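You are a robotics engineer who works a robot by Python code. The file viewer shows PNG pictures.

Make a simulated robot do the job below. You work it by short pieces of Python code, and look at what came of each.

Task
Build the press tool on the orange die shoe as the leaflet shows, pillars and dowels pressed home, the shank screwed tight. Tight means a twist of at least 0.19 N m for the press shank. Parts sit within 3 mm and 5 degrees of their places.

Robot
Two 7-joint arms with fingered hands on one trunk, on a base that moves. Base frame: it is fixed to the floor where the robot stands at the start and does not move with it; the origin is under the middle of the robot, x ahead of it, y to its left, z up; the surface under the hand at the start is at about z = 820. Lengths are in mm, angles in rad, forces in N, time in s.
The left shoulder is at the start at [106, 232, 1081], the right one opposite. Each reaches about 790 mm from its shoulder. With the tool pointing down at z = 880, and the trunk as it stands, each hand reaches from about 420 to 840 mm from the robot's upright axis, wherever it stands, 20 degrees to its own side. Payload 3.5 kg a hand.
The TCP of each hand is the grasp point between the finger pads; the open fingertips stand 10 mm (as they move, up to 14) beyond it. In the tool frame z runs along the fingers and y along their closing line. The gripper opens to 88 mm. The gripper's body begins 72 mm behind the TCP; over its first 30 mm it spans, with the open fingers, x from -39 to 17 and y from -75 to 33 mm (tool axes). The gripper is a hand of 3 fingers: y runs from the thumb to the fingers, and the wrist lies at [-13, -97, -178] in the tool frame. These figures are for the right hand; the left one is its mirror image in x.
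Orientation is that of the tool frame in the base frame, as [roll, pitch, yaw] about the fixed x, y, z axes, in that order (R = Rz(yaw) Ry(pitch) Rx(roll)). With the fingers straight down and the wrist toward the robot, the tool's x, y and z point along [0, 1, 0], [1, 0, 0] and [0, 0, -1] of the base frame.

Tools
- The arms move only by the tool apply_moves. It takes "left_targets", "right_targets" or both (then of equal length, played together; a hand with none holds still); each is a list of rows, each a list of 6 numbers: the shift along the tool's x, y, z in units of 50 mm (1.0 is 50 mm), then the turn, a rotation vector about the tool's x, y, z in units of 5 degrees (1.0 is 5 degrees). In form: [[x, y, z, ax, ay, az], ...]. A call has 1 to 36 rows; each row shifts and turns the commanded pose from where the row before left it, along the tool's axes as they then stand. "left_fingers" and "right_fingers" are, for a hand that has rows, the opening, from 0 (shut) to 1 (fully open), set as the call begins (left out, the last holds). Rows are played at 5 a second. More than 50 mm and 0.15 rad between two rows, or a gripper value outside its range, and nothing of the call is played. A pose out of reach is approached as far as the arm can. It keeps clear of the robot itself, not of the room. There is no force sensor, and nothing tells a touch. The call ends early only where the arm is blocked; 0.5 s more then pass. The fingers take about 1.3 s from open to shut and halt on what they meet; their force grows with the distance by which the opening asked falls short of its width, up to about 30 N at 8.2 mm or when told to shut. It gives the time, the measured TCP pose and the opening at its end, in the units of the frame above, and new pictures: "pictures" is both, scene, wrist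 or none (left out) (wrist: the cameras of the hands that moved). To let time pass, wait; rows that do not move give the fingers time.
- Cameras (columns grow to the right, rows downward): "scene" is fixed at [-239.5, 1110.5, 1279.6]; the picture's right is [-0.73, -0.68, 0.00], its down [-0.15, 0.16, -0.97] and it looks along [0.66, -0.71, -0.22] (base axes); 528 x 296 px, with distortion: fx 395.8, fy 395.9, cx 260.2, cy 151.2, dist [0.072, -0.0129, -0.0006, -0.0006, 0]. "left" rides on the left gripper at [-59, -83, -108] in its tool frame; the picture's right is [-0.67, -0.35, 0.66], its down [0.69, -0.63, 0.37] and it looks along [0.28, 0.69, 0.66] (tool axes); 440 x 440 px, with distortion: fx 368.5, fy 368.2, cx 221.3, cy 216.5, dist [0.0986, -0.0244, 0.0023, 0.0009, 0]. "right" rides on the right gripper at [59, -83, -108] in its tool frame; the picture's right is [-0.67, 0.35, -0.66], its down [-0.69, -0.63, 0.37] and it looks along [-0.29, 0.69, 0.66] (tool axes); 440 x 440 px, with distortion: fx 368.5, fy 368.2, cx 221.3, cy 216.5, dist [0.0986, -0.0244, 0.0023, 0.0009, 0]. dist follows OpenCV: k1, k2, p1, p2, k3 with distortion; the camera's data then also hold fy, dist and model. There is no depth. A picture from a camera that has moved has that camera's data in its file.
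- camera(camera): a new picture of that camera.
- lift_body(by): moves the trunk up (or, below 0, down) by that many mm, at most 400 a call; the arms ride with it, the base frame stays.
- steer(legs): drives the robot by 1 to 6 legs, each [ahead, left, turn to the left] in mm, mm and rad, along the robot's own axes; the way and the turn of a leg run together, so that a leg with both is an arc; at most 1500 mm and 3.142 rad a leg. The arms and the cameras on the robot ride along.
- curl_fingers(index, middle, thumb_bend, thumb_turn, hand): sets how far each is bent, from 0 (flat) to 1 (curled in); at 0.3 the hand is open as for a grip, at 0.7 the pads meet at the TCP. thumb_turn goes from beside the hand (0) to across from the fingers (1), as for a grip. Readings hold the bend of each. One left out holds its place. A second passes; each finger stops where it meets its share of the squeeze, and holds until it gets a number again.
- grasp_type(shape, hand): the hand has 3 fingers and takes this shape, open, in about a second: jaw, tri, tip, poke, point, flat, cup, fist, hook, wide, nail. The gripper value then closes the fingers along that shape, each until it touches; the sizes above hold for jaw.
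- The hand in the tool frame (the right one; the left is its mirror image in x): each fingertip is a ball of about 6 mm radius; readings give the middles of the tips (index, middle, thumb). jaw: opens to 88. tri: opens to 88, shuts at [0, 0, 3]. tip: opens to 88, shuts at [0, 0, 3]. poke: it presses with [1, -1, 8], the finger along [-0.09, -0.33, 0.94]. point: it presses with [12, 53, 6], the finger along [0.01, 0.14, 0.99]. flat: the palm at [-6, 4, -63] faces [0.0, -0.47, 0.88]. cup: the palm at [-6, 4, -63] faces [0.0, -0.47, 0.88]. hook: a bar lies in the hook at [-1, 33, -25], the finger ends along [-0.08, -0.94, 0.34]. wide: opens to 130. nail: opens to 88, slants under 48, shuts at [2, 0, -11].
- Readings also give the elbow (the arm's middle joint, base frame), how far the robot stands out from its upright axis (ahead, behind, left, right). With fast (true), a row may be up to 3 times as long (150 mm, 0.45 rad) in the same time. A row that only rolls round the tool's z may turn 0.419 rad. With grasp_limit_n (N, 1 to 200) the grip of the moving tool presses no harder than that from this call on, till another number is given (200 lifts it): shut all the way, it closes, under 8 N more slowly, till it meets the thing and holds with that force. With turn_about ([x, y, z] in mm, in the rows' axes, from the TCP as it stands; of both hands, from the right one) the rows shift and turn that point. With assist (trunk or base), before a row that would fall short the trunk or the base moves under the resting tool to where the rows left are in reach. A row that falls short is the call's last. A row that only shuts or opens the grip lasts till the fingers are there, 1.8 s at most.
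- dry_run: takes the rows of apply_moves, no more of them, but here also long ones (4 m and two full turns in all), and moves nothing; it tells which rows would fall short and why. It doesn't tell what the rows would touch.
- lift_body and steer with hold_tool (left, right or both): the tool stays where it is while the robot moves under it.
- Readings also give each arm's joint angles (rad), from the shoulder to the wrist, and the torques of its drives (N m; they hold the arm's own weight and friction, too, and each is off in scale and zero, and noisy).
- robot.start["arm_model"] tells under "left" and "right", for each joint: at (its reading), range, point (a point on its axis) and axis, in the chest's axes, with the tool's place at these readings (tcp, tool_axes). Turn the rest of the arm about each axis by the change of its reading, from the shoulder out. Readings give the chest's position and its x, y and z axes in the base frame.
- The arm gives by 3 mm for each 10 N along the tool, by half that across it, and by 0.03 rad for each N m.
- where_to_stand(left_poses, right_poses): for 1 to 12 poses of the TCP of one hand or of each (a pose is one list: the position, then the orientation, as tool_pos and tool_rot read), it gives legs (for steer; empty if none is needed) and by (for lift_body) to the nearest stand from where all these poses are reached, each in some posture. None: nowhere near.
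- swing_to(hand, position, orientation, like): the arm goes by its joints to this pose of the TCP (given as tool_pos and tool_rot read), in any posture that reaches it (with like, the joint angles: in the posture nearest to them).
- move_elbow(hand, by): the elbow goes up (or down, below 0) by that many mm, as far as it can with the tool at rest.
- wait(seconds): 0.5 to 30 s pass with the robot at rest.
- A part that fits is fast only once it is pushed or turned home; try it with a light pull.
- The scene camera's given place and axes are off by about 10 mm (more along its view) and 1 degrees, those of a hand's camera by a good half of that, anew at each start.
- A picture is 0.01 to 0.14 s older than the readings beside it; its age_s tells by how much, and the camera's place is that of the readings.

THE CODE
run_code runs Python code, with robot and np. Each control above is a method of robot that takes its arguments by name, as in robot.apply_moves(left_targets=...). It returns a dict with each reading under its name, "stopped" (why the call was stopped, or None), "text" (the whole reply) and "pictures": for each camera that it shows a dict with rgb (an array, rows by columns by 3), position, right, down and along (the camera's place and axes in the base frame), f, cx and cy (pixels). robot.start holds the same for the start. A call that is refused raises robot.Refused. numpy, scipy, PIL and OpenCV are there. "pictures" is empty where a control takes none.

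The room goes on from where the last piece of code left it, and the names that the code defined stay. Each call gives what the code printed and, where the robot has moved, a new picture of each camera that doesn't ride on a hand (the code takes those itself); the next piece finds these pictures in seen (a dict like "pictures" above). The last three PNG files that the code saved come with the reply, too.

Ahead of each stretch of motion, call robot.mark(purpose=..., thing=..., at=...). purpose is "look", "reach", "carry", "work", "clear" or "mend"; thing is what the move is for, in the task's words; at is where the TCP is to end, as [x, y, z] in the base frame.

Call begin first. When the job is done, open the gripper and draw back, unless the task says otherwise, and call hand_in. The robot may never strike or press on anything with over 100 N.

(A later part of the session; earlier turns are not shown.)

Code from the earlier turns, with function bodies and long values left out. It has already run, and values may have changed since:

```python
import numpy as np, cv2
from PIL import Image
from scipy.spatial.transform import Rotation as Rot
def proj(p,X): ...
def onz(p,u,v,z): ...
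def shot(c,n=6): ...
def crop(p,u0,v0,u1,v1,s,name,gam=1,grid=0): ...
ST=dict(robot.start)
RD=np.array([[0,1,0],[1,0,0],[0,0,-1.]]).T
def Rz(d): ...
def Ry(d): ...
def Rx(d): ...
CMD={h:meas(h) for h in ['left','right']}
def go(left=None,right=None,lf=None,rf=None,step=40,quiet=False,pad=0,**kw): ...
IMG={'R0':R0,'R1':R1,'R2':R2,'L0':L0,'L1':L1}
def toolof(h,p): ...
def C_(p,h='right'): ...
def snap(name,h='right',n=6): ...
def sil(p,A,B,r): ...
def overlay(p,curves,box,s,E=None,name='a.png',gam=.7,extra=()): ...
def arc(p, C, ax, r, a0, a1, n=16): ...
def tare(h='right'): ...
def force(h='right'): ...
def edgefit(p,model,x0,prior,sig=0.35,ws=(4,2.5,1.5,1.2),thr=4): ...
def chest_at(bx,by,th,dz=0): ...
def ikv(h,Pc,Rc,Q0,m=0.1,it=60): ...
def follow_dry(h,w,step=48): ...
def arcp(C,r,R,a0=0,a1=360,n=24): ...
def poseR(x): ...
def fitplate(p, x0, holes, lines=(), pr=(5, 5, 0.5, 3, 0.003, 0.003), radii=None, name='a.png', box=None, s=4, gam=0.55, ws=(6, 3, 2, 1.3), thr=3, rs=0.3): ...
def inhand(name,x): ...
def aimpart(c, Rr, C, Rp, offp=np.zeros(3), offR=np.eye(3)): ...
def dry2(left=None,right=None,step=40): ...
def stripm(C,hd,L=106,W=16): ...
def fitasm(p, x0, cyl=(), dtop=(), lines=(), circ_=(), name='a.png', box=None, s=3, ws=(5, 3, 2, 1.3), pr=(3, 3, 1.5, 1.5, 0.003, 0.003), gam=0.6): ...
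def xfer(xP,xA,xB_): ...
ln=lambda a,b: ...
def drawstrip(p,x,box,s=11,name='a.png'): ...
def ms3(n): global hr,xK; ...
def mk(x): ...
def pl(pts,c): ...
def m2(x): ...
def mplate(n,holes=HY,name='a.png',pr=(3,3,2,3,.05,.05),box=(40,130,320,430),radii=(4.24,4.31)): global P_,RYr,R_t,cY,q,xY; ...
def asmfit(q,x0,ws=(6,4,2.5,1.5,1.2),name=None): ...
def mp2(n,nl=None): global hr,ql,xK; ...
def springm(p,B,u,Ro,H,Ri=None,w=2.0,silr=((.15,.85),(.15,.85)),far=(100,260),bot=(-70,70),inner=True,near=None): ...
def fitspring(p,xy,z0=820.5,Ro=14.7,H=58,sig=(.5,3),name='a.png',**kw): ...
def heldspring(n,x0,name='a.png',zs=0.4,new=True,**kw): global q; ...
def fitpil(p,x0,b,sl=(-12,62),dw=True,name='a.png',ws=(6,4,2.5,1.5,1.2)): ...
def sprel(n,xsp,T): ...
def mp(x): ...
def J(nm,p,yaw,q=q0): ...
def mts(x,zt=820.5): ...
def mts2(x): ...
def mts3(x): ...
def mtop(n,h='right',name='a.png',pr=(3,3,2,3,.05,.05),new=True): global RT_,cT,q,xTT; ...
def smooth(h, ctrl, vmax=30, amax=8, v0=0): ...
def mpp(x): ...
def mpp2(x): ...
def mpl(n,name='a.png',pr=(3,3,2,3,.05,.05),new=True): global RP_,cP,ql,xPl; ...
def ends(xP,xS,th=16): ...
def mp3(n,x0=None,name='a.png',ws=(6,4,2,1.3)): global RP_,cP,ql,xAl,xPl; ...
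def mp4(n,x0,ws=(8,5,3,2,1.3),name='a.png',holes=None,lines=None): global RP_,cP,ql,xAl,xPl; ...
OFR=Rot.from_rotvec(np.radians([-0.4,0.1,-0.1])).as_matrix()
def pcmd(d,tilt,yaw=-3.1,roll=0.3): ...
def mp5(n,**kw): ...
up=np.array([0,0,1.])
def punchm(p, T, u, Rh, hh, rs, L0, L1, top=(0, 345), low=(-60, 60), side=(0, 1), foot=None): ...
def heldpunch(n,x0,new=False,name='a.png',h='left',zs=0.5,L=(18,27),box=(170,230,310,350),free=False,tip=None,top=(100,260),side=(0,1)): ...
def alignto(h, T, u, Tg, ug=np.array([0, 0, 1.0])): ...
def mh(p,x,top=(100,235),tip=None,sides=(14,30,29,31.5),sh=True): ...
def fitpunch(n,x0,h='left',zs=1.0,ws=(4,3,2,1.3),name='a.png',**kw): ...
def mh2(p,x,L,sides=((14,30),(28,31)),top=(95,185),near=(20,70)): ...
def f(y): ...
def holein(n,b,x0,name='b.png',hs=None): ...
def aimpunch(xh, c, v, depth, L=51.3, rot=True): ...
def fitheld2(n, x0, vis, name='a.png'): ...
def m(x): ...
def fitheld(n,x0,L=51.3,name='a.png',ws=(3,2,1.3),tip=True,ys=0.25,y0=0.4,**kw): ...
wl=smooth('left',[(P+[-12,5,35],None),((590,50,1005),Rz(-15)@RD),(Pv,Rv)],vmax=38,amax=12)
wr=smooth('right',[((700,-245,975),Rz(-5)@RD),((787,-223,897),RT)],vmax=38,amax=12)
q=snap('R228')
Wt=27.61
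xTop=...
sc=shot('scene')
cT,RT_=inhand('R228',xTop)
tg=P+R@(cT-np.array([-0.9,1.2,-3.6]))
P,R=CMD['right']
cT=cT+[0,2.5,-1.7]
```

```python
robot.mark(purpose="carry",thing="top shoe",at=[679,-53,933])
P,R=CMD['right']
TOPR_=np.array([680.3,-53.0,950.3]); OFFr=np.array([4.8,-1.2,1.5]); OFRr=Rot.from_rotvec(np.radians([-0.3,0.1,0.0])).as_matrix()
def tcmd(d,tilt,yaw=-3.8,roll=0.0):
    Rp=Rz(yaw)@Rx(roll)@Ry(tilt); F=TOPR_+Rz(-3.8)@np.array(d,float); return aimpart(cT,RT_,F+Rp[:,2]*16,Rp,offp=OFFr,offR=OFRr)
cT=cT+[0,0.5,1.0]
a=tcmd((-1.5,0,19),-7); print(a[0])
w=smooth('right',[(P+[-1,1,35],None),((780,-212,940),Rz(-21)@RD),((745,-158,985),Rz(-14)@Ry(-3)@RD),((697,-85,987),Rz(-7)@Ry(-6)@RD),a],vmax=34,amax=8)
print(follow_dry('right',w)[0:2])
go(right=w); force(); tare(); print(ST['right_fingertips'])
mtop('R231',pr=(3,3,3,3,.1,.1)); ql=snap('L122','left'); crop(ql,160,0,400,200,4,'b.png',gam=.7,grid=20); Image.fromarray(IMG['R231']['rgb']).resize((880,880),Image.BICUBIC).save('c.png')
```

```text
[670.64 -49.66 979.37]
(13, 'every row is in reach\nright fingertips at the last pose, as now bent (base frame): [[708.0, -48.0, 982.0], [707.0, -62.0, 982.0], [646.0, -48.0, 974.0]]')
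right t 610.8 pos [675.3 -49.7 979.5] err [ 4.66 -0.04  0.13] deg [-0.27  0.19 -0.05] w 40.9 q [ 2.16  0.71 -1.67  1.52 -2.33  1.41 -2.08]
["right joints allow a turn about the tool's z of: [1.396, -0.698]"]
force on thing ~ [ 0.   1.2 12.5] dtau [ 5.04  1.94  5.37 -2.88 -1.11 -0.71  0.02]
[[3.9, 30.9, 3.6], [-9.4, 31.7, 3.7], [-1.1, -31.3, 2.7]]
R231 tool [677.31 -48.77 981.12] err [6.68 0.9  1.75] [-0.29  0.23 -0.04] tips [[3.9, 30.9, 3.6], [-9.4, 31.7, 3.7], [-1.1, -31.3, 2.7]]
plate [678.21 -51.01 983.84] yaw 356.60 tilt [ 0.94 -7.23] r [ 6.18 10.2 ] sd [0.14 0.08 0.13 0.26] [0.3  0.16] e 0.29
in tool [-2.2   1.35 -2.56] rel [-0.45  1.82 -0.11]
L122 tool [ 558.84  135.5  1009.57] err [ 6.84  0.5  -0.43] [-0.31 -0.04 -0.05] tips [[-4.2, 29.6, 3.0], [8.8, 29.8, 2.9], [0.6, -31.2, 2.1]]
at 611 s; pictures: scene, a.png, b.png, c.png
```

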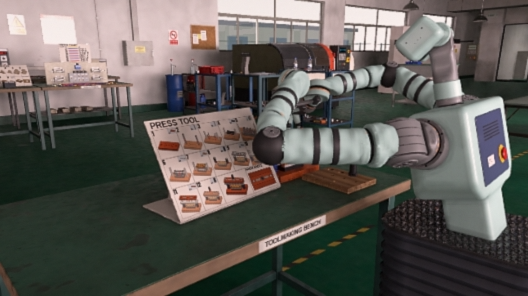

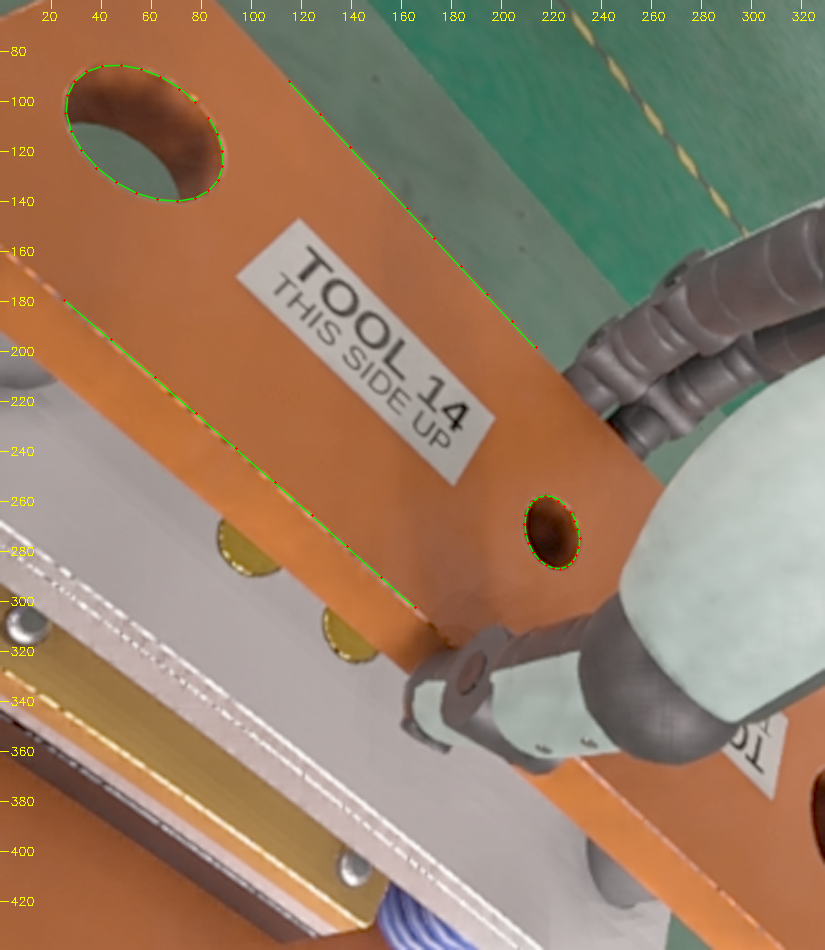

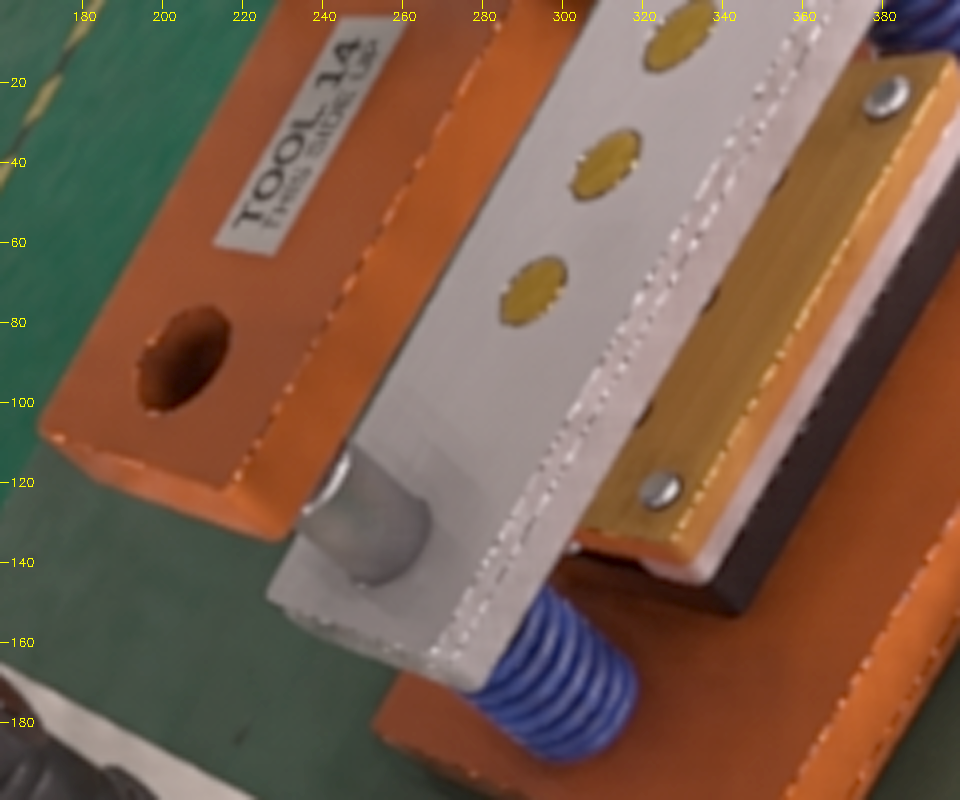

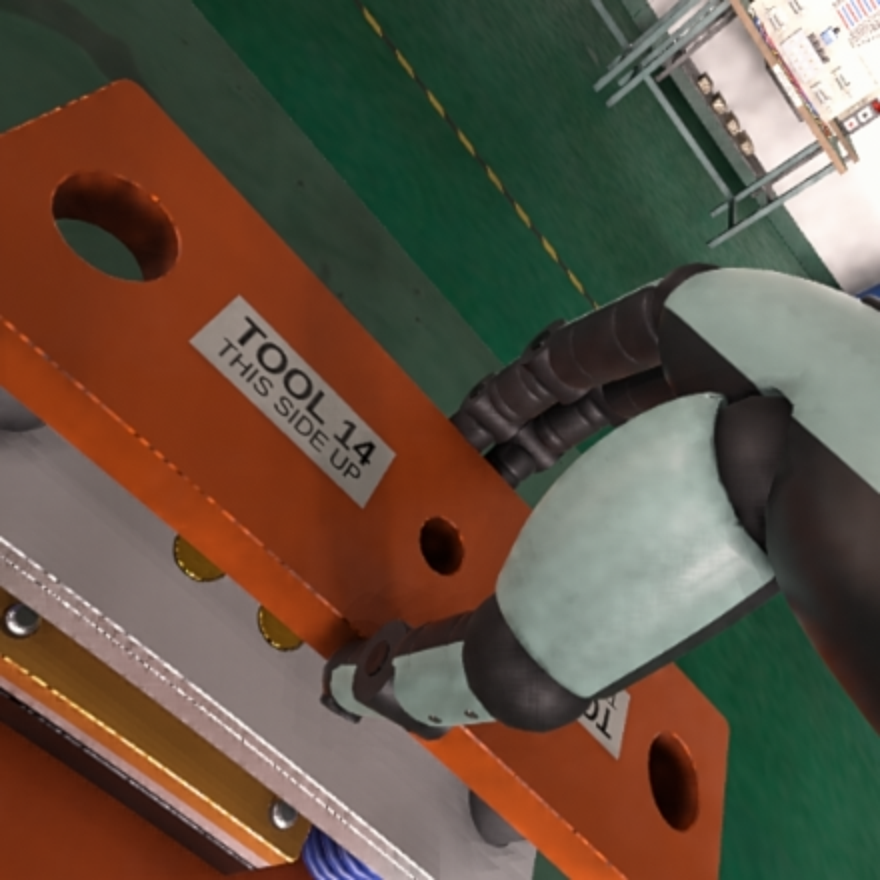

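```python
q=C_(IMG['R231'],'right')
HT=[(0,0,0),(0,85,1),(0,-85,1)]; LT=[((Wt,95,0),(Wt,20,0)),((-Wt,75,0),(-Wt,15,0)),((-Wt-.5,70,-15.6),(-Wt-.5,10,-15.6)),((-Wt-.5,-30,-15.6),(-Wt-.5,-70,-15.6)),((-Wt,-25,0),(-Wt,-70,0)),((20,-104.8,0),(-20,-104.8,0))]
xTT=fitplate(q,xTT[:6],HT,lines=LT,radii=[6.24,10.21],pr=(3,3,3,3,.1,.1),ws=(4,2,1.3),name='a.png',box=(0,40,400,440),s=2.2,rs=.05); cT,RT_=inhand('R231',xTT)
def mpb(p,x,heads=(28,0),pil=(-85,85),ha=(-50,60)):
    R=poseR(x); C=x[:3]; u=R[:,2]; ln=lambda a,b:C+np.linspace(np.array(a,float),np.array(b,float),14)@R.T
    out=[arc(p,C+R@[0,b,0],u,7.7,*ha,10) for b in heads]+[arc(p,C+R@[0,b,0],u,10.25,*((-20,60) if b<0 else (-30,10)),8) for b in pil]
    out+=[ln((-28.1,50,-15.6),(-28.1,-60,-15.6)),ln((-27.6,55,0),(-27.6,-60,0))]
    out+=[arcp(C+R@[-19,b,-39.8],3.3,R,0,345) for b in (45,-45)]
    return out
x0=np.r_[681.5,-52.5,921.5,-3.8,0,0]
xB,sd,E,e=edgefit(q,lambda x:mpb(q,x),x0,lambda x:(x-x0)/np.array([4,4,1.5,1,.003,.003]),ws=(6,4,2.5,1.5),thr=3); print(xB[:4],np.degrees(xB[4:]),sd.round(2),e)
overlay(q,mpb(q,xB),(0,180,290,440),3.2,E,name='b.png')
def tends(xT,xB):
    out=[]
    for nm,b in (('right',-85),('left',85)):
        d=Rz(3.8)@(xT[:3]+poseR(xT)@[0,b,-16]-(xB[:3]+poseR(xB)@[0,b,29.3])); print(nm,'hole bottom - pillar top',d); out.append(d)
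    return np.array(out)
tends(xTT,xB)
ql=C_(IMG['L122'],'left')
xBl=fitplate(ql,np.r_[681,-53,920,-3.8,0,0],[(0,0,0),(0,28,0),(0,-28,0)],lines=[((-28.1,100,-15.6),(-28.1,-20,-15.6)),((20,105,-15.6),(-20,105,-15.6))],radii=[7.75],pr=(5,5,1,1,.003,.003),ws=(6,4,2,1.3),name=None,rs=.1)
x0=xTT[:6].copy(); x0[:3]+=xBl[:3]-xB[:3]; x0[3]+=xBl[3]-xB[3]
xTl_=fitplate(ql,x0,[(0,85,0)],lines=[((Wt,100,0),(Wt,20,0)),((-Wt-.5,100,-15.6),(-Wt-.5,10,-15.6)),((20,105,-15.6),(-20,105,-15.6)),((-Wt,100,0),(-Wt,20,0))],radii=[10.21],pr=(4,4,.5,1,.003,.003),ws=(5,3,2,1.3),name='c.png',box=(160,0,400,200),s=4,rs=.05)
tends(xTl_,xBl);
```

```text
plate [678.26 -50.98 983.82] yaw 356.47 tilt [ 0.82 -7.19] r [ 6.19 10.23] sd [0.05 0.03 0.05 0.04] [0.04 0.11] e 0.23
in tool [-2.17  1.39 -2.54] rel [-0.42  1.69  0.01]
[683.21 -53.11 919.51  -4.19] [-0.28  1.04] [0.1  0.07 0.19 0.07 0.   0.  ] 0.28671203000654344
right hole bottom - pillar top [-2.52  2.   16.75]
left hole bottom - pillar top [-4.72  1.96 21.54]
plate [680.35 -52.28 921.77] yaw -3.74 tilt [-0.04  0.02] r [7.87] sd [0.23 0.15 0.2  0.16] [0.13 0.16] e 0.14
plate [672.69 -49.53 986.52] yaw 356.76 tilt [ 0.81 -7.42] r [10.16] sd [0.53 0.17 0.33 0.21] [0.14 0.13] e 0.21
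right hole bottom - pillar top [-4.95  2.61 17.71]
left hole bottom - pillar top [-6.65  2.56 21.46]
at 611 s; pictures: a.png, b.png, c.png
```

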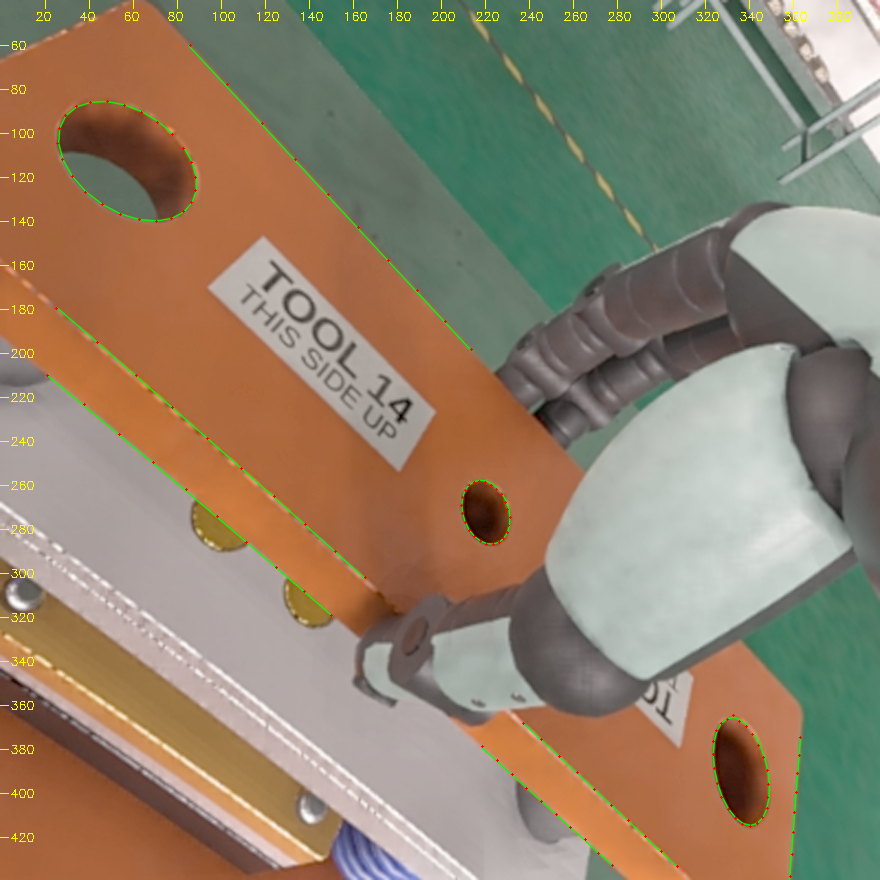

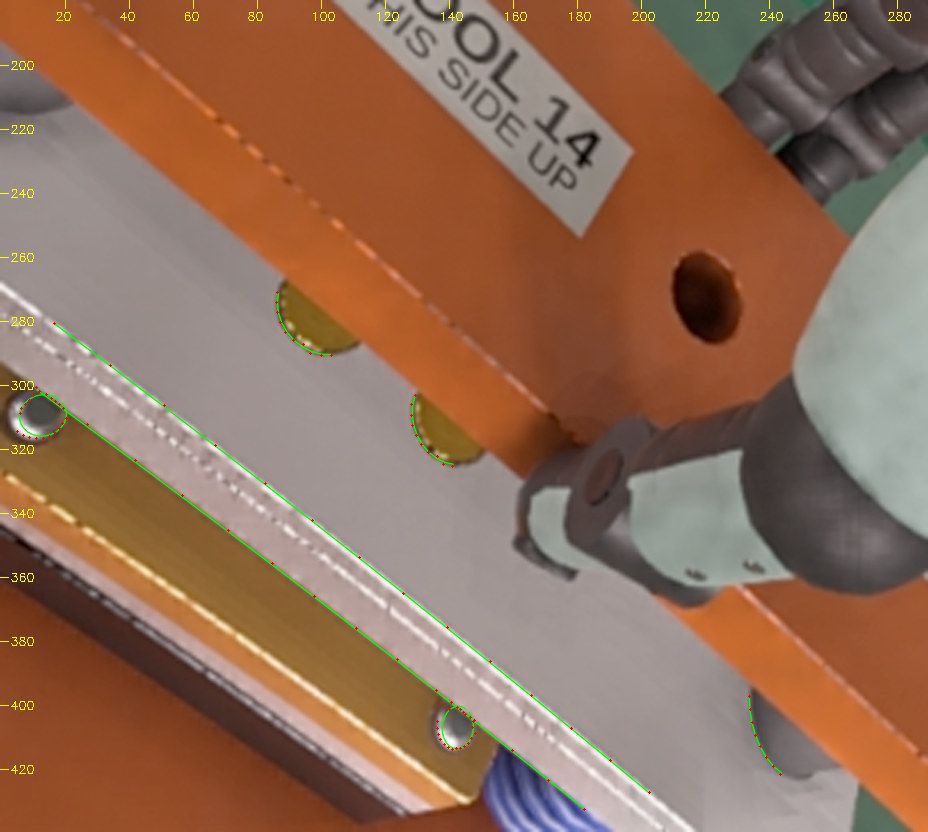

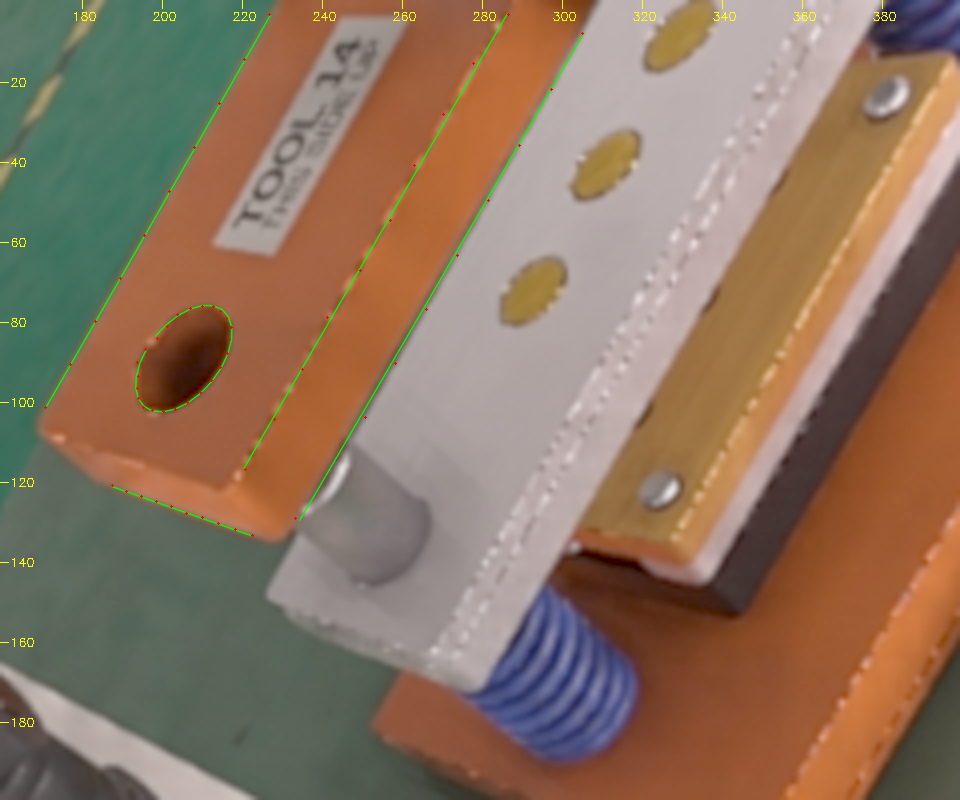

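```python
P,R=CMD['right']; Rn=Rz(-0.67)@Rx(-1.2)@R; A=Rz(-3.8)
Pb=P+R@(cT+[0,0,16])-Rn@(cT+[0,0,16])
w=[(Pb+A@np.array(d),Rn,20) for d in [(2,-1.8,-9),(2.5,-2.2,-16.5),(2.5,-2.2,-21),(3.5,-2.2,-23),(4.8,-2.2,-23.7)]]
go(right=w); force(); print(ST['right_fingertips'])
def mt2(n,name='a.png',holes=None):
    global q,xTT,cT,RT_,xB
    q=snap(n); P_,R_t=toolof('right',IMG[n]); Rp=R_t@RT_; yaw=np.degrees(np.arctan2(Rp[1,0],Rp[0,0])); rv=Rot.from_matrix(Rp@Rz(-yaw)).as_rotvec()
    xTT=fitplate(q,np.r_[P_+R_t@cT,yaw,rv[:2]],holes or HT,lines=LT,radii=[6.24,10.21],pr=(3,3,3,3,.1,.1),ws=(7,4,2,1.3),name=name,box=(0,40,400,440),s=2.2,rs=.05); cT,RT_=inhand(n,xTT)
    return tends(xTT,np.r_[682.3,-53,920.5,-4.0,0,0])
mt2('R232'); ql=snap('L123','left'); crop(ql,160,0,400,200,4,'b.png',gam=.7,grid=20); crop(q,10,70,110,160,9,'c.png',gam=.6,grid=10);
```

```text
right t 612.0 pos [679.2 -51.6 956.9] err [3.89 0.27 1.29] deg [-0.21  0.27  0.16] w 40.9 q [ 2.12  0.69 -1.7   1.51 -2.36  1.39 -2.04]
["right joints allow a turn about the tool's z of: [1.396, -0.698]"]
force on thing ~ [ 3.9 -1.8 -0.4] dtau [ 0.28  0.84 -1.12 -1.54 -0.7   0.16 -0.01]
[[4.5, 29.9, 4.0], [-9.0, 31.7, 3.7], [0.5, -32.4, 3.2]]
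R232 tool [678.86 -51.22 956.03] err [3.55 0.65 0.41] [-0.18  0.26  0.12] tips [[4.5, 29.9, 4.0], [-9.0, 31.7, 3.7], [0.5, -32.4, 3.2]]
plate [678.86 -52.91 958.52] yaw -4.10 tilt [-0.86 -6.77] r [ 6.15 10.24] sd [0.05 0.04 0.05 0.04] [0.05 0.11] e 0.22
in tool [-1.75  0.41 -2.42] rel [-0.06  1.13  0.1 ]
right hole bottom - pillar top [-1.72 -0.25 -6.61]
left hole bottom - pillar top [-1.36 -0.25 -7.72]
L123 tool [ 558.63  135.68 1009.56] err [ 6.63  0.68 -0.44] [-0.32 -0.03 -0.05] tips [[-4.2, 29.6, 3.0], [8.8, 29.8, 2.9], [0.6, -31.2, 2.1]]
at 612 s; pictures: scene, a.png, b.png, c.png
```

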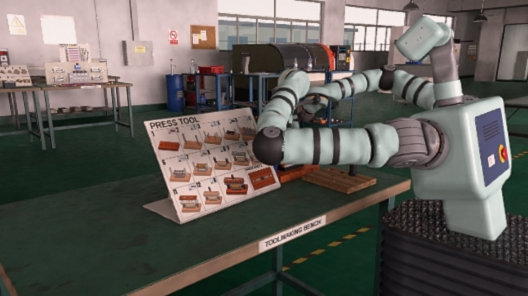

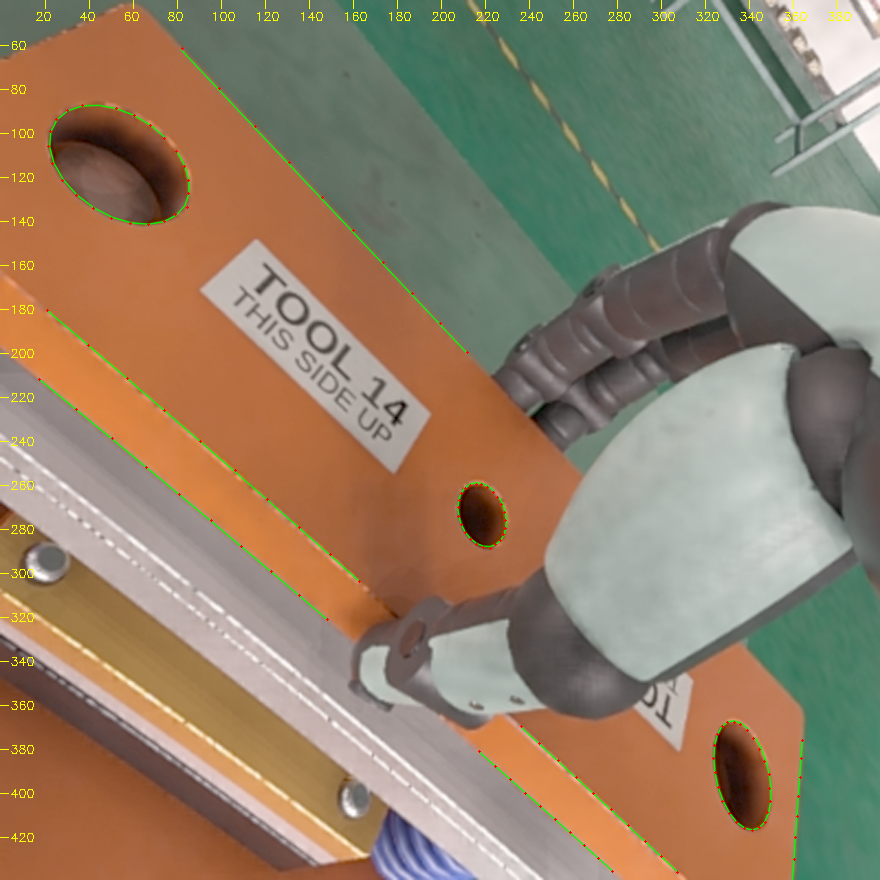

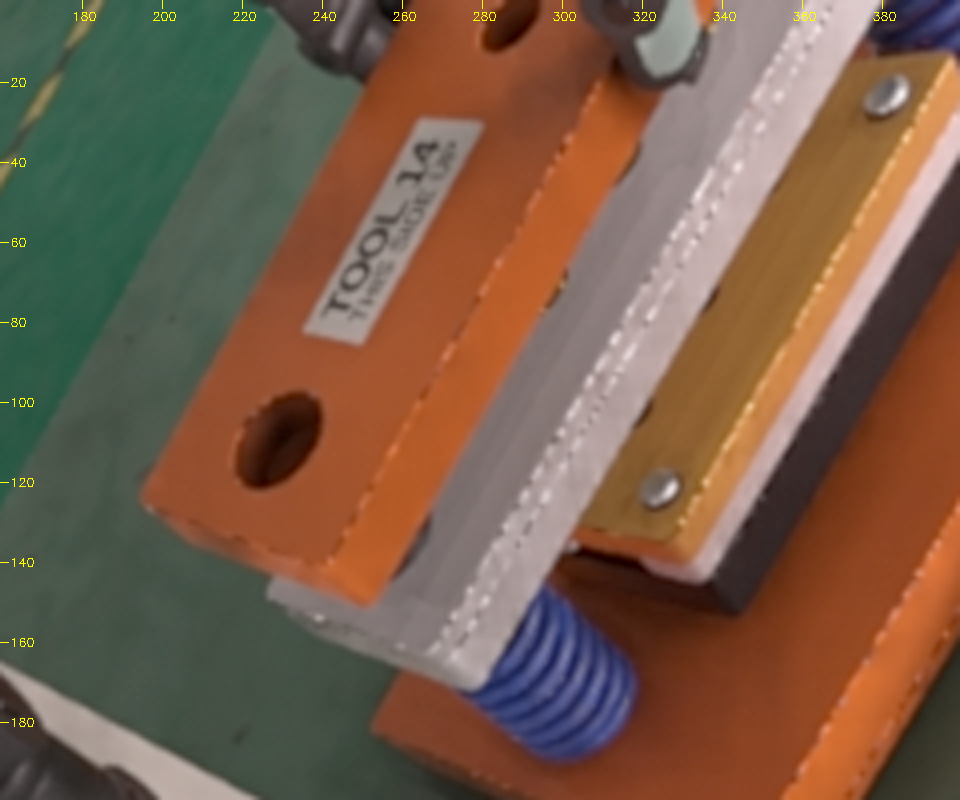

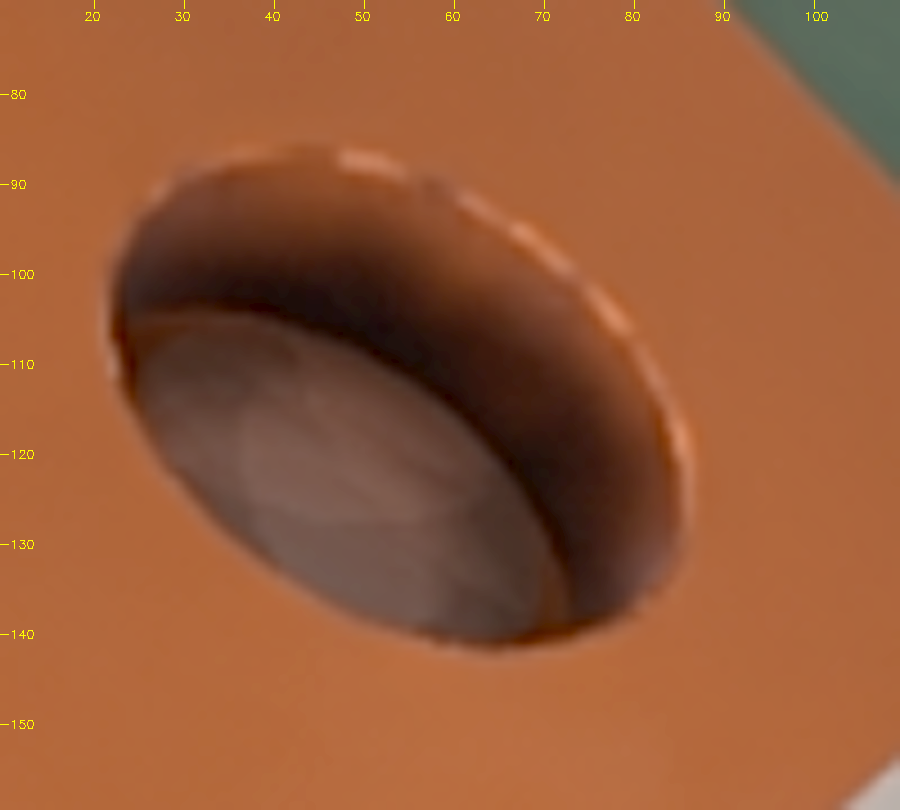

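```python
P,R=CMD['right']; pv=cT+[0,0,16]
Rn=A@Ry(6.8)@A.T@Rx(0.3)@R; Pb=P+R@pv-Rn@pv
Rh=A@Ry(3.5)@A.T@R; Ph=P+R@pv-Rh@pv
w=[(Ph+A@[-0.2,0,-1],Rh,20),(Pb+A@[-0.6,0.1,-3],Rn,20),(Pb+A@[-0.6,0.1,-9],Rn,20),(Pb+A@[-0.6,0.1,-15],Rn,20),(Pb+A@[-0.6,0.1,-20],Rn,20),(Pb+A@[-0.6,0.1,-23.5],Rn,20)]
go(right=w); force(); print(ST['right_fingertips'])
mt2('R233',holes=[(0,0,0)]); ql=snap('L124','left'); crop(ql,160,0,400,200,4,'b.png',gam=.7,grid=20);
```

```text
right t 613.4 pos [680.2 -50.7 934.8] err [3.88 1.21 2.53] deg [ 0.03  0.01 -0.02] w 40.9 q [ 2.08  0.65 -1.68  1.41 -2.24  1.38 -2.15]
["right joints allow a turn about the tool's z of: [1.222, -0.698]"]
force on thing ~ [ 2.4  0.6 -3.2] dtau [-0.61 -0.63 -1.32 -0.21 -0.03 -0.14  0.  ]
[[4.5, 29.9, 4.0], [-9.0, 31.7, 3.7], [-1.4, -32.2, 3.1]]
R233 tool [680.21 -51.05 934.25] err [3.89 0.86 1.98] [-0.05 -0.04  0.03] tips [[4.5, 29.9, 4.0], [-9.0, 31.7, 3.7], [-1.4, -32.2, 3.1]]
plate [680.61 -53.28 936.41] yaw -4.06 tilt [-0.02 -0.4 ] r [ 6.2  10.21] sd [0.09 0.11 0.14 0.05] [0.08 0.12] e 0.19
in tool [-2.24  0.57 -2.11] rel [-0.2   1.11 -0.05]
right hole bottom - pillar top [ -1.65  -0.39 -29.4 ]
left hole bottom - pillar top [ -1.46  -0.4  -29.38]
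L124 tool [ 559.4   133.54 1010.87] err [ 7.4  -1.46  0.87] [-0.38 -0.05 -0.18] tips [[-4.2, 29.6, 3.0], [8.8, 29.8, 2.9], [0.6, -31.2, 2.1]]
at 613 s; pictures: scene, a.png, b.png
```

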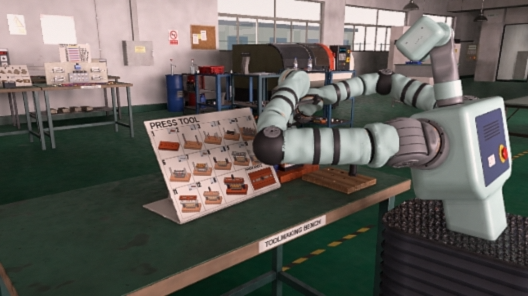

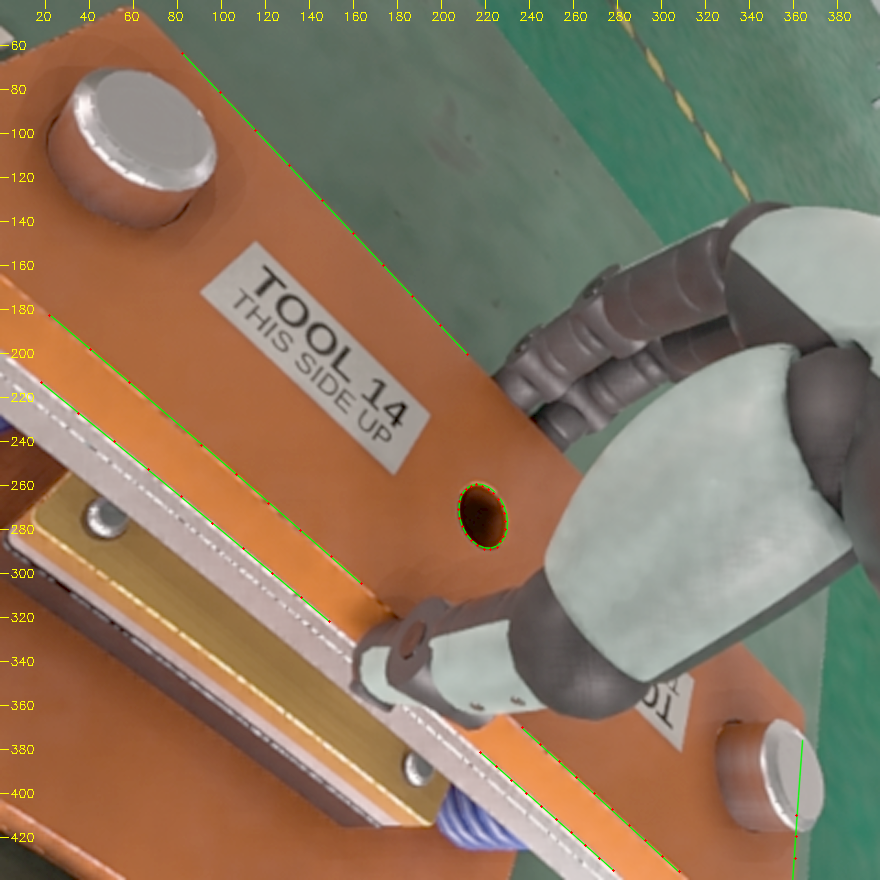

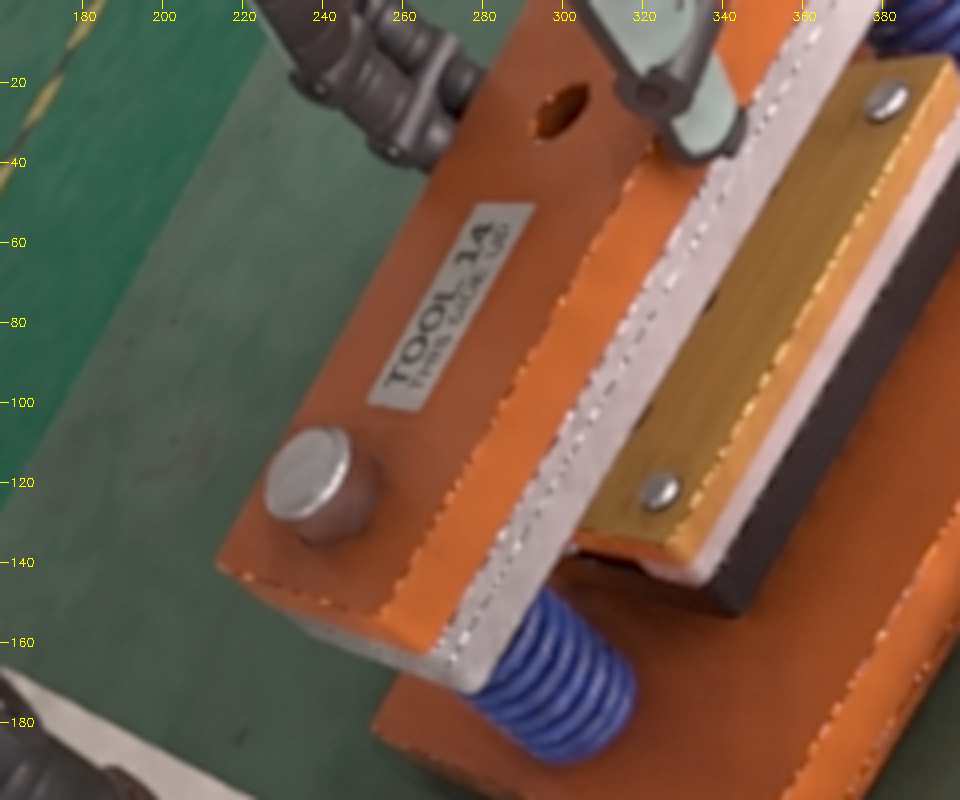

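```python
def yawrange(h,stands,p=(680,-53,968),m=0.06,y0=0):
    q0=np.array(ST[h+'_joint angles']); ch=[chest_at(*b) for b in stands]; res=[]
    Pc=np.array([cR.T@(np.array(p)-cp) for cp,cR in ch])
    Q0,e=ikv(h,Pc,np.array([cR.T@Rz(y0)@RD for cp,cR in ch]),np.array([q0]*len(stands)),m)
    for sg in (1,-1):
        Q=Q0.copy(); alive=e<1; lim=np.full(len(stands),float(y0))
        for k in range(1,40):
            yaw=y0+sg*10*k
            Qn,en=ikv(h,Pc,np.array([cR.T@Rz(yaw)@RD for cp,cR in ch]),Q,m,it=25)
            alive&=(en<1)&(np.abs(Qn-Q).max(1)<1.0); lim[alive]=yaw; Q[alive]=Qn[alive]
            if not alive.any(): break
        res.append(lim)
    return np.array(res).T
stands=[(30,-27,0),(70,-27,0),(105,-27,0),(105,40,0),(105,100,0),(105,160,0),(105,100,-10),(105,-100,0),(105,-180,0),(105,-260,0),(150,100,0),(150,-200,0)]
for h in ('right','left'):
    print(h,[(s,r.tolist()) for s,r in zip(stands,yawrange(h,stands))])
```

```text
right [((30, -27, 0), [30.0, -60.0]), ((70, -27, 0), [40.0, -80.0]), ((105, -27, 0), [40.0, -100.0]), ((105, 40, 0), [40.0, -130.0]), ((105, 100, 0), [30.0, -160.0]), ((105, 160, 0), [20.0, -320.0]), ((105, 100, -10), [30.0, -110.0]), ((105, -100, 0), [40.0, -80.0]), ((105, -180, 0), [40.0, -40.0]), ((105, -260, 0), [40.0, 0.0]), ((150, 100, 0), [30.0, -330.0]), ((150, -200, 0), [50.0, -50.0])]
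left [((30, -27, 0), [40.0, -80.0]), ((70, -27, 0), [60.0, -100.0]), ((105, -27, 0), [70.0, -120.0]), ((105, 40, 0), [50.0, -110.0]), ((105, 100, 0), [30.0, -90.0]), ((105, 160, 0), [0.0, -70.0]), ((105, 100, -10), [50.0, -120.0]), ((105, -100, 0), [80.0, -130.0]), ((105, -180, 0), [80.0, -120.0]), ((105, -260, 0), [90.0, -110.0]), ((150, 100, 0), [50.0, -110.0]), ((150, -200, 0), [90.0, -120.0])]
at 613 s; pictures: none, as the robot has not moved
```

```python
robot.mark(purpose="clear",thing="top shoe",at=[600,-330,1010])
P,R=CMD['right']
go(right=[(P+[-0.5,0,-3],None)],quiet=True)
go(right=[(CMD['right'][0],None)],rf=0.82,quiet=True,pad=1)
go(right=[(P+[-3,-3,55],None,28)],quiet=True)
q=snap('R234'); Image.fromarray(IMG['R234']['rgb']).resize((880,880),Image.BICUBIC).save('a.png')
xTS=fitplate(q,np.r_[680.6,-53.3,936.4,-4,0,0],[(0,0,0)],lines=LT[:5],radii=[6.24,10.21],pr=(3,3,1,3,.003,.003),ws=(6,4,2,1.3),name=None,rs=.05)
wr=smooth('right',[((650,-180,1010),Rz(0)@RD),((585,-320,1015),Rz(10)@RD)],vmax=42,amax=14,v0=5)
RS=OFR.T@Rz(-20)@RD
wl=smooth('left',[((490,10,1000),Rz(-22)@RD),((455,-110,955),RS),((447,-145,920),RS)],vmax=38,amax=8)
print(len(wl),len(wr),dry2(wl,wr))
```

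```text
["right joints allow a turn about the tool's z of: [1.222, -0.698]"]
["right joints allow a turn about the tool's z of: [1.222, -0.698]"]
["right joints allow a turn about the tool's z of: [1.047, -0.698]"]
R234 tool [678.74 -54.35 988.93] err [5.42 0.56 1.66] [ 0.01 -0.21 -0.04] tips [[5.4, 42.6, 3.9], [-9.1, 42.8, 4.6], [0.0, -42.9, 1.8]]
plate [682.3  -53.95 936.95] yaw -3.97 tilt [ 0.27 -0.39] r [ 6.2  10.21] sd [0.12 0.12 0.28 0.07] [0.16 0.12] e 0.17
13 9 (13, 'every row is in reach\nleft fingertips at the last pose, as now bent (base frame): [[479.0, -161.0, 920.0], [483.0, -148.0, 920.0], [423.0, -136.0, 921.0]]\nright fingertips at the last pose, as now bent (base frame): [[630.0, -308.0, 1013.0], [632.0, -322.0, 1013.0], [547.0, -328.0, 1015.0]]')
at 617 s; pictures: scene, a.png
```

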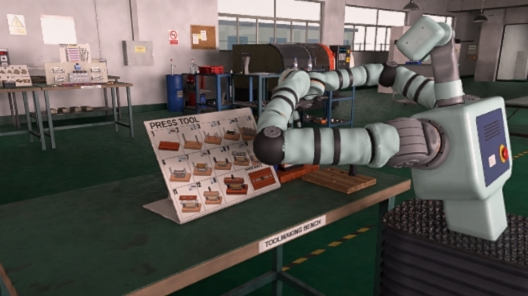

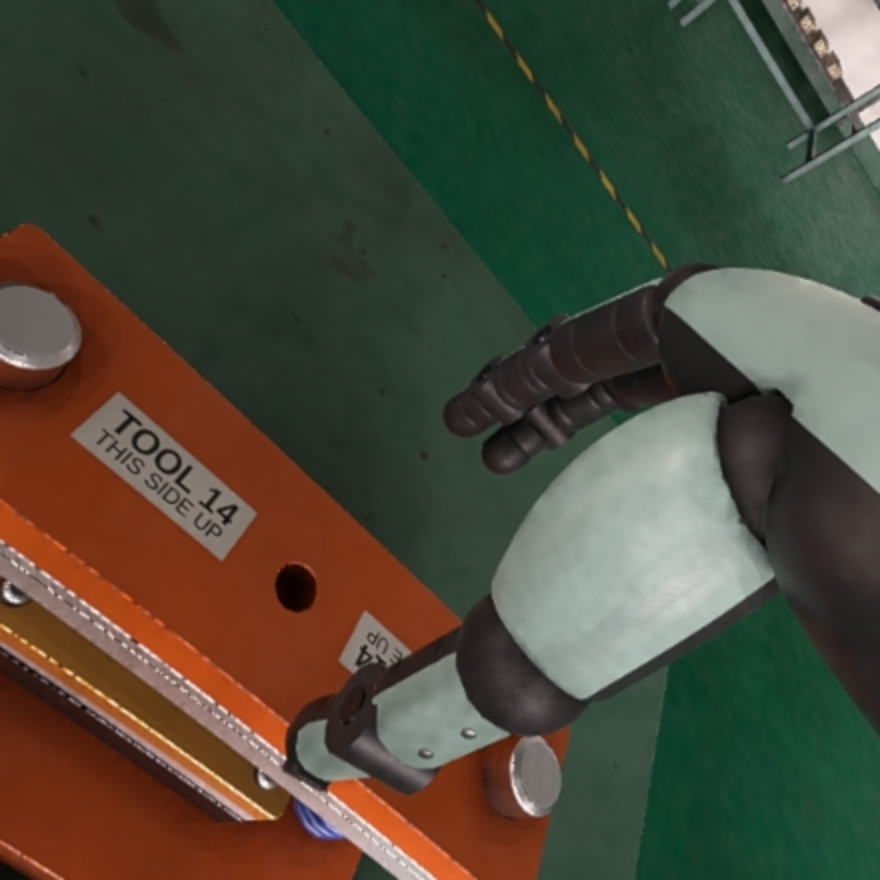

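```python
robot.mark(purpose="reach",thing="shank",at=[457,-146,870])
go(left=wl,right=wr,lf=0.5,rf=0.5)
ql=snap('L125','left'); Image.fromarray(IMG['L125']['rgb']).resize((880,880),Image.BICUBIC).save('a.png')
U=proj(ql,np.array([[457,-146,860.]]))[0].astype(int); crop(ql,U[0]-55,U[1]-50,U[0]+65,U[1]+50,8,'b.png',gam=.5,grid=10);
```

```text
left t 620.4 pos [ 452.6 -147.2  923.9] err [ 5.6 -2.2  3.9] deg [-0.12  0.03 -0.03] w 44.1 q [ 1.8   0.36 -1.19  1.94  1.63 -2.04  2.23]
right t 620.4 pos [ 590.7 -320.9 1015.4] err [ 5.7 -0.9  0.4] deg [ 0.01 -0.03 -0.08] w 43.7 q [ 2.08  1.61 -1.61  1.93 -1.91  1.2  -2.82]
["left joints allow a turn about the tool's z of: [2.618, -0.698]", "right joints allow a turn about the tool's z of: [5.934, 0.0]"]
L125 tool [ 452.26 -146.79  923.03] err [ 5.26 -1.79  3.03] [ 0.01  0.02 -0.1 ] tips [[-5.2, 27.5, 2.7], [9.7, 27.2, 3.5], [0.2, -28.7, 2.7]]
at 620 s; pictures: scene, a.png, b.png
```

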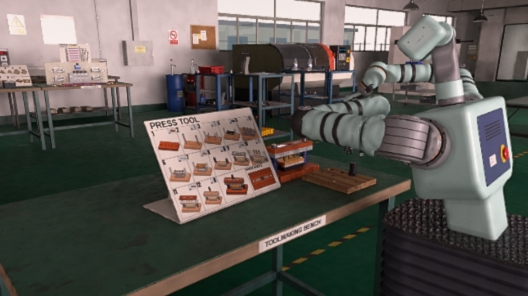

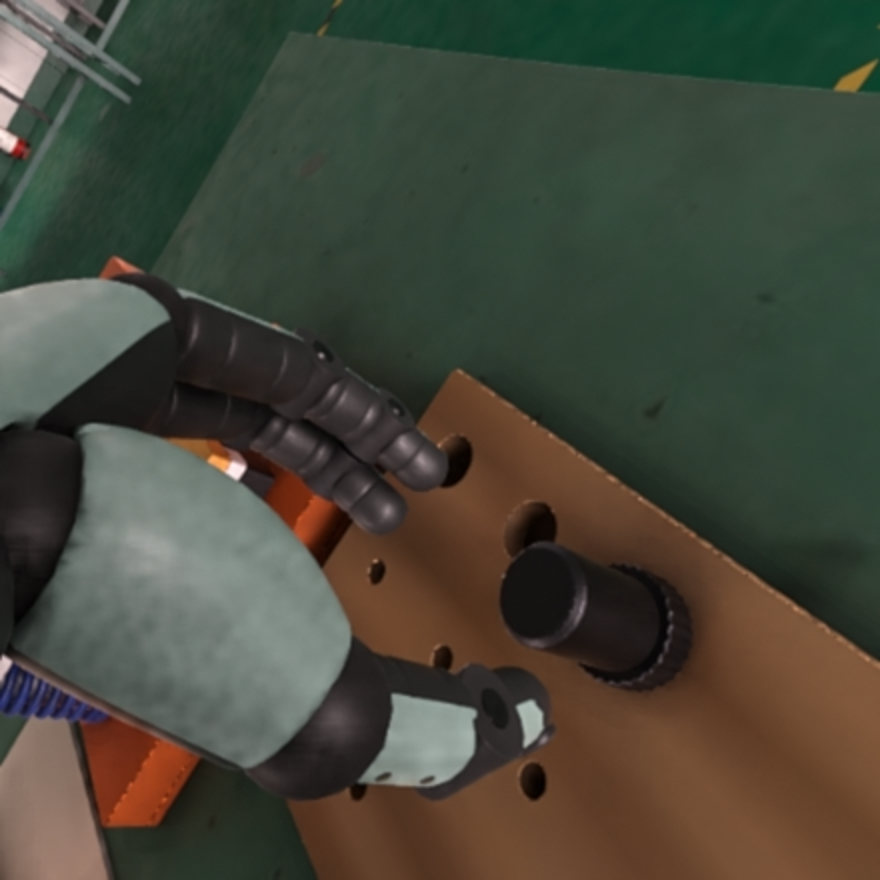

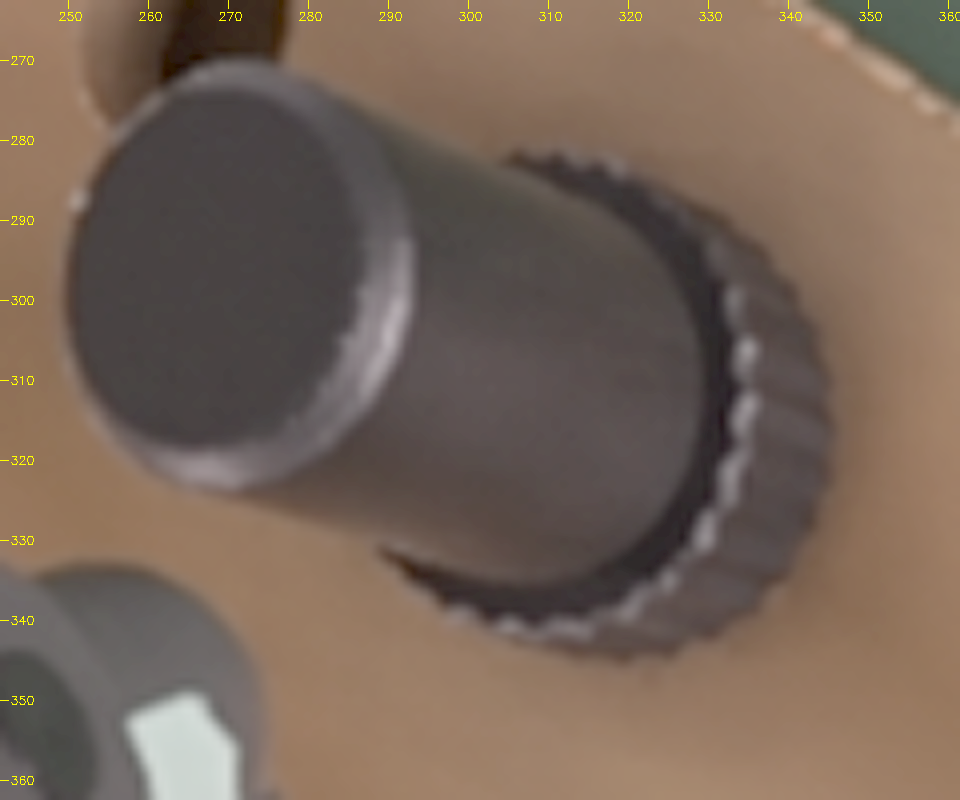

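```python
def shm(p,T,u,D,top=(110,250),near=(-70,70),sides=((6,26),(6,26)),cb=(-75,75),j=(-60,60)):
    # D: radius, flat radius, length to the collar, collar radius, whole length above the thread
    r,rf,L1,rc,L2=D; out=[]
    if top: out.append(arc(p,T,u,rf+0.1,*top,14))
    if near: out.append(arc(p,T,u,rf,*near,12))
    for o,s_ in zip(sil(p,T-u*30,T,r),sides):
        if s_: out.append(T+o-np.linspace(*s_,10)[:,None]*u)
    if j: out.append(arc(p,T-u*L1,u,r,*j,12))
    if cb: out.append(arc(p,T-u*(L2-0.4),u,rc,*cb,20))
    return out
t=onz(ql,268.5,295.5,880); print(t)
m=lambda x:shm(ql,np.r_[x[:2],840+x[6]],up,x[2:7])
x0=np.r_[t[:2],12,10,32,15,40]
x,sd,E,e=edgefit(ql,m,x0,lambda x:(x[2:]-x0[2:])/5,ws=(6,4,2.5,1.5),thr=2); print(x,sd.round(2),e)
overlay(ql,m(x),(240,260,360,355),8,E,name='a.png',gam=.5); xs=x.copy()
```

```text
[ 463.19 -147.91  880.  ]
[ 465.09 -147.14   12.89   11.27   38.33   15.9    37.87] [0.23 0.07 0.05 0.05 0.2  0.18 0.31] 0.18204855617706134
at 620 s; pictures: a.png
```

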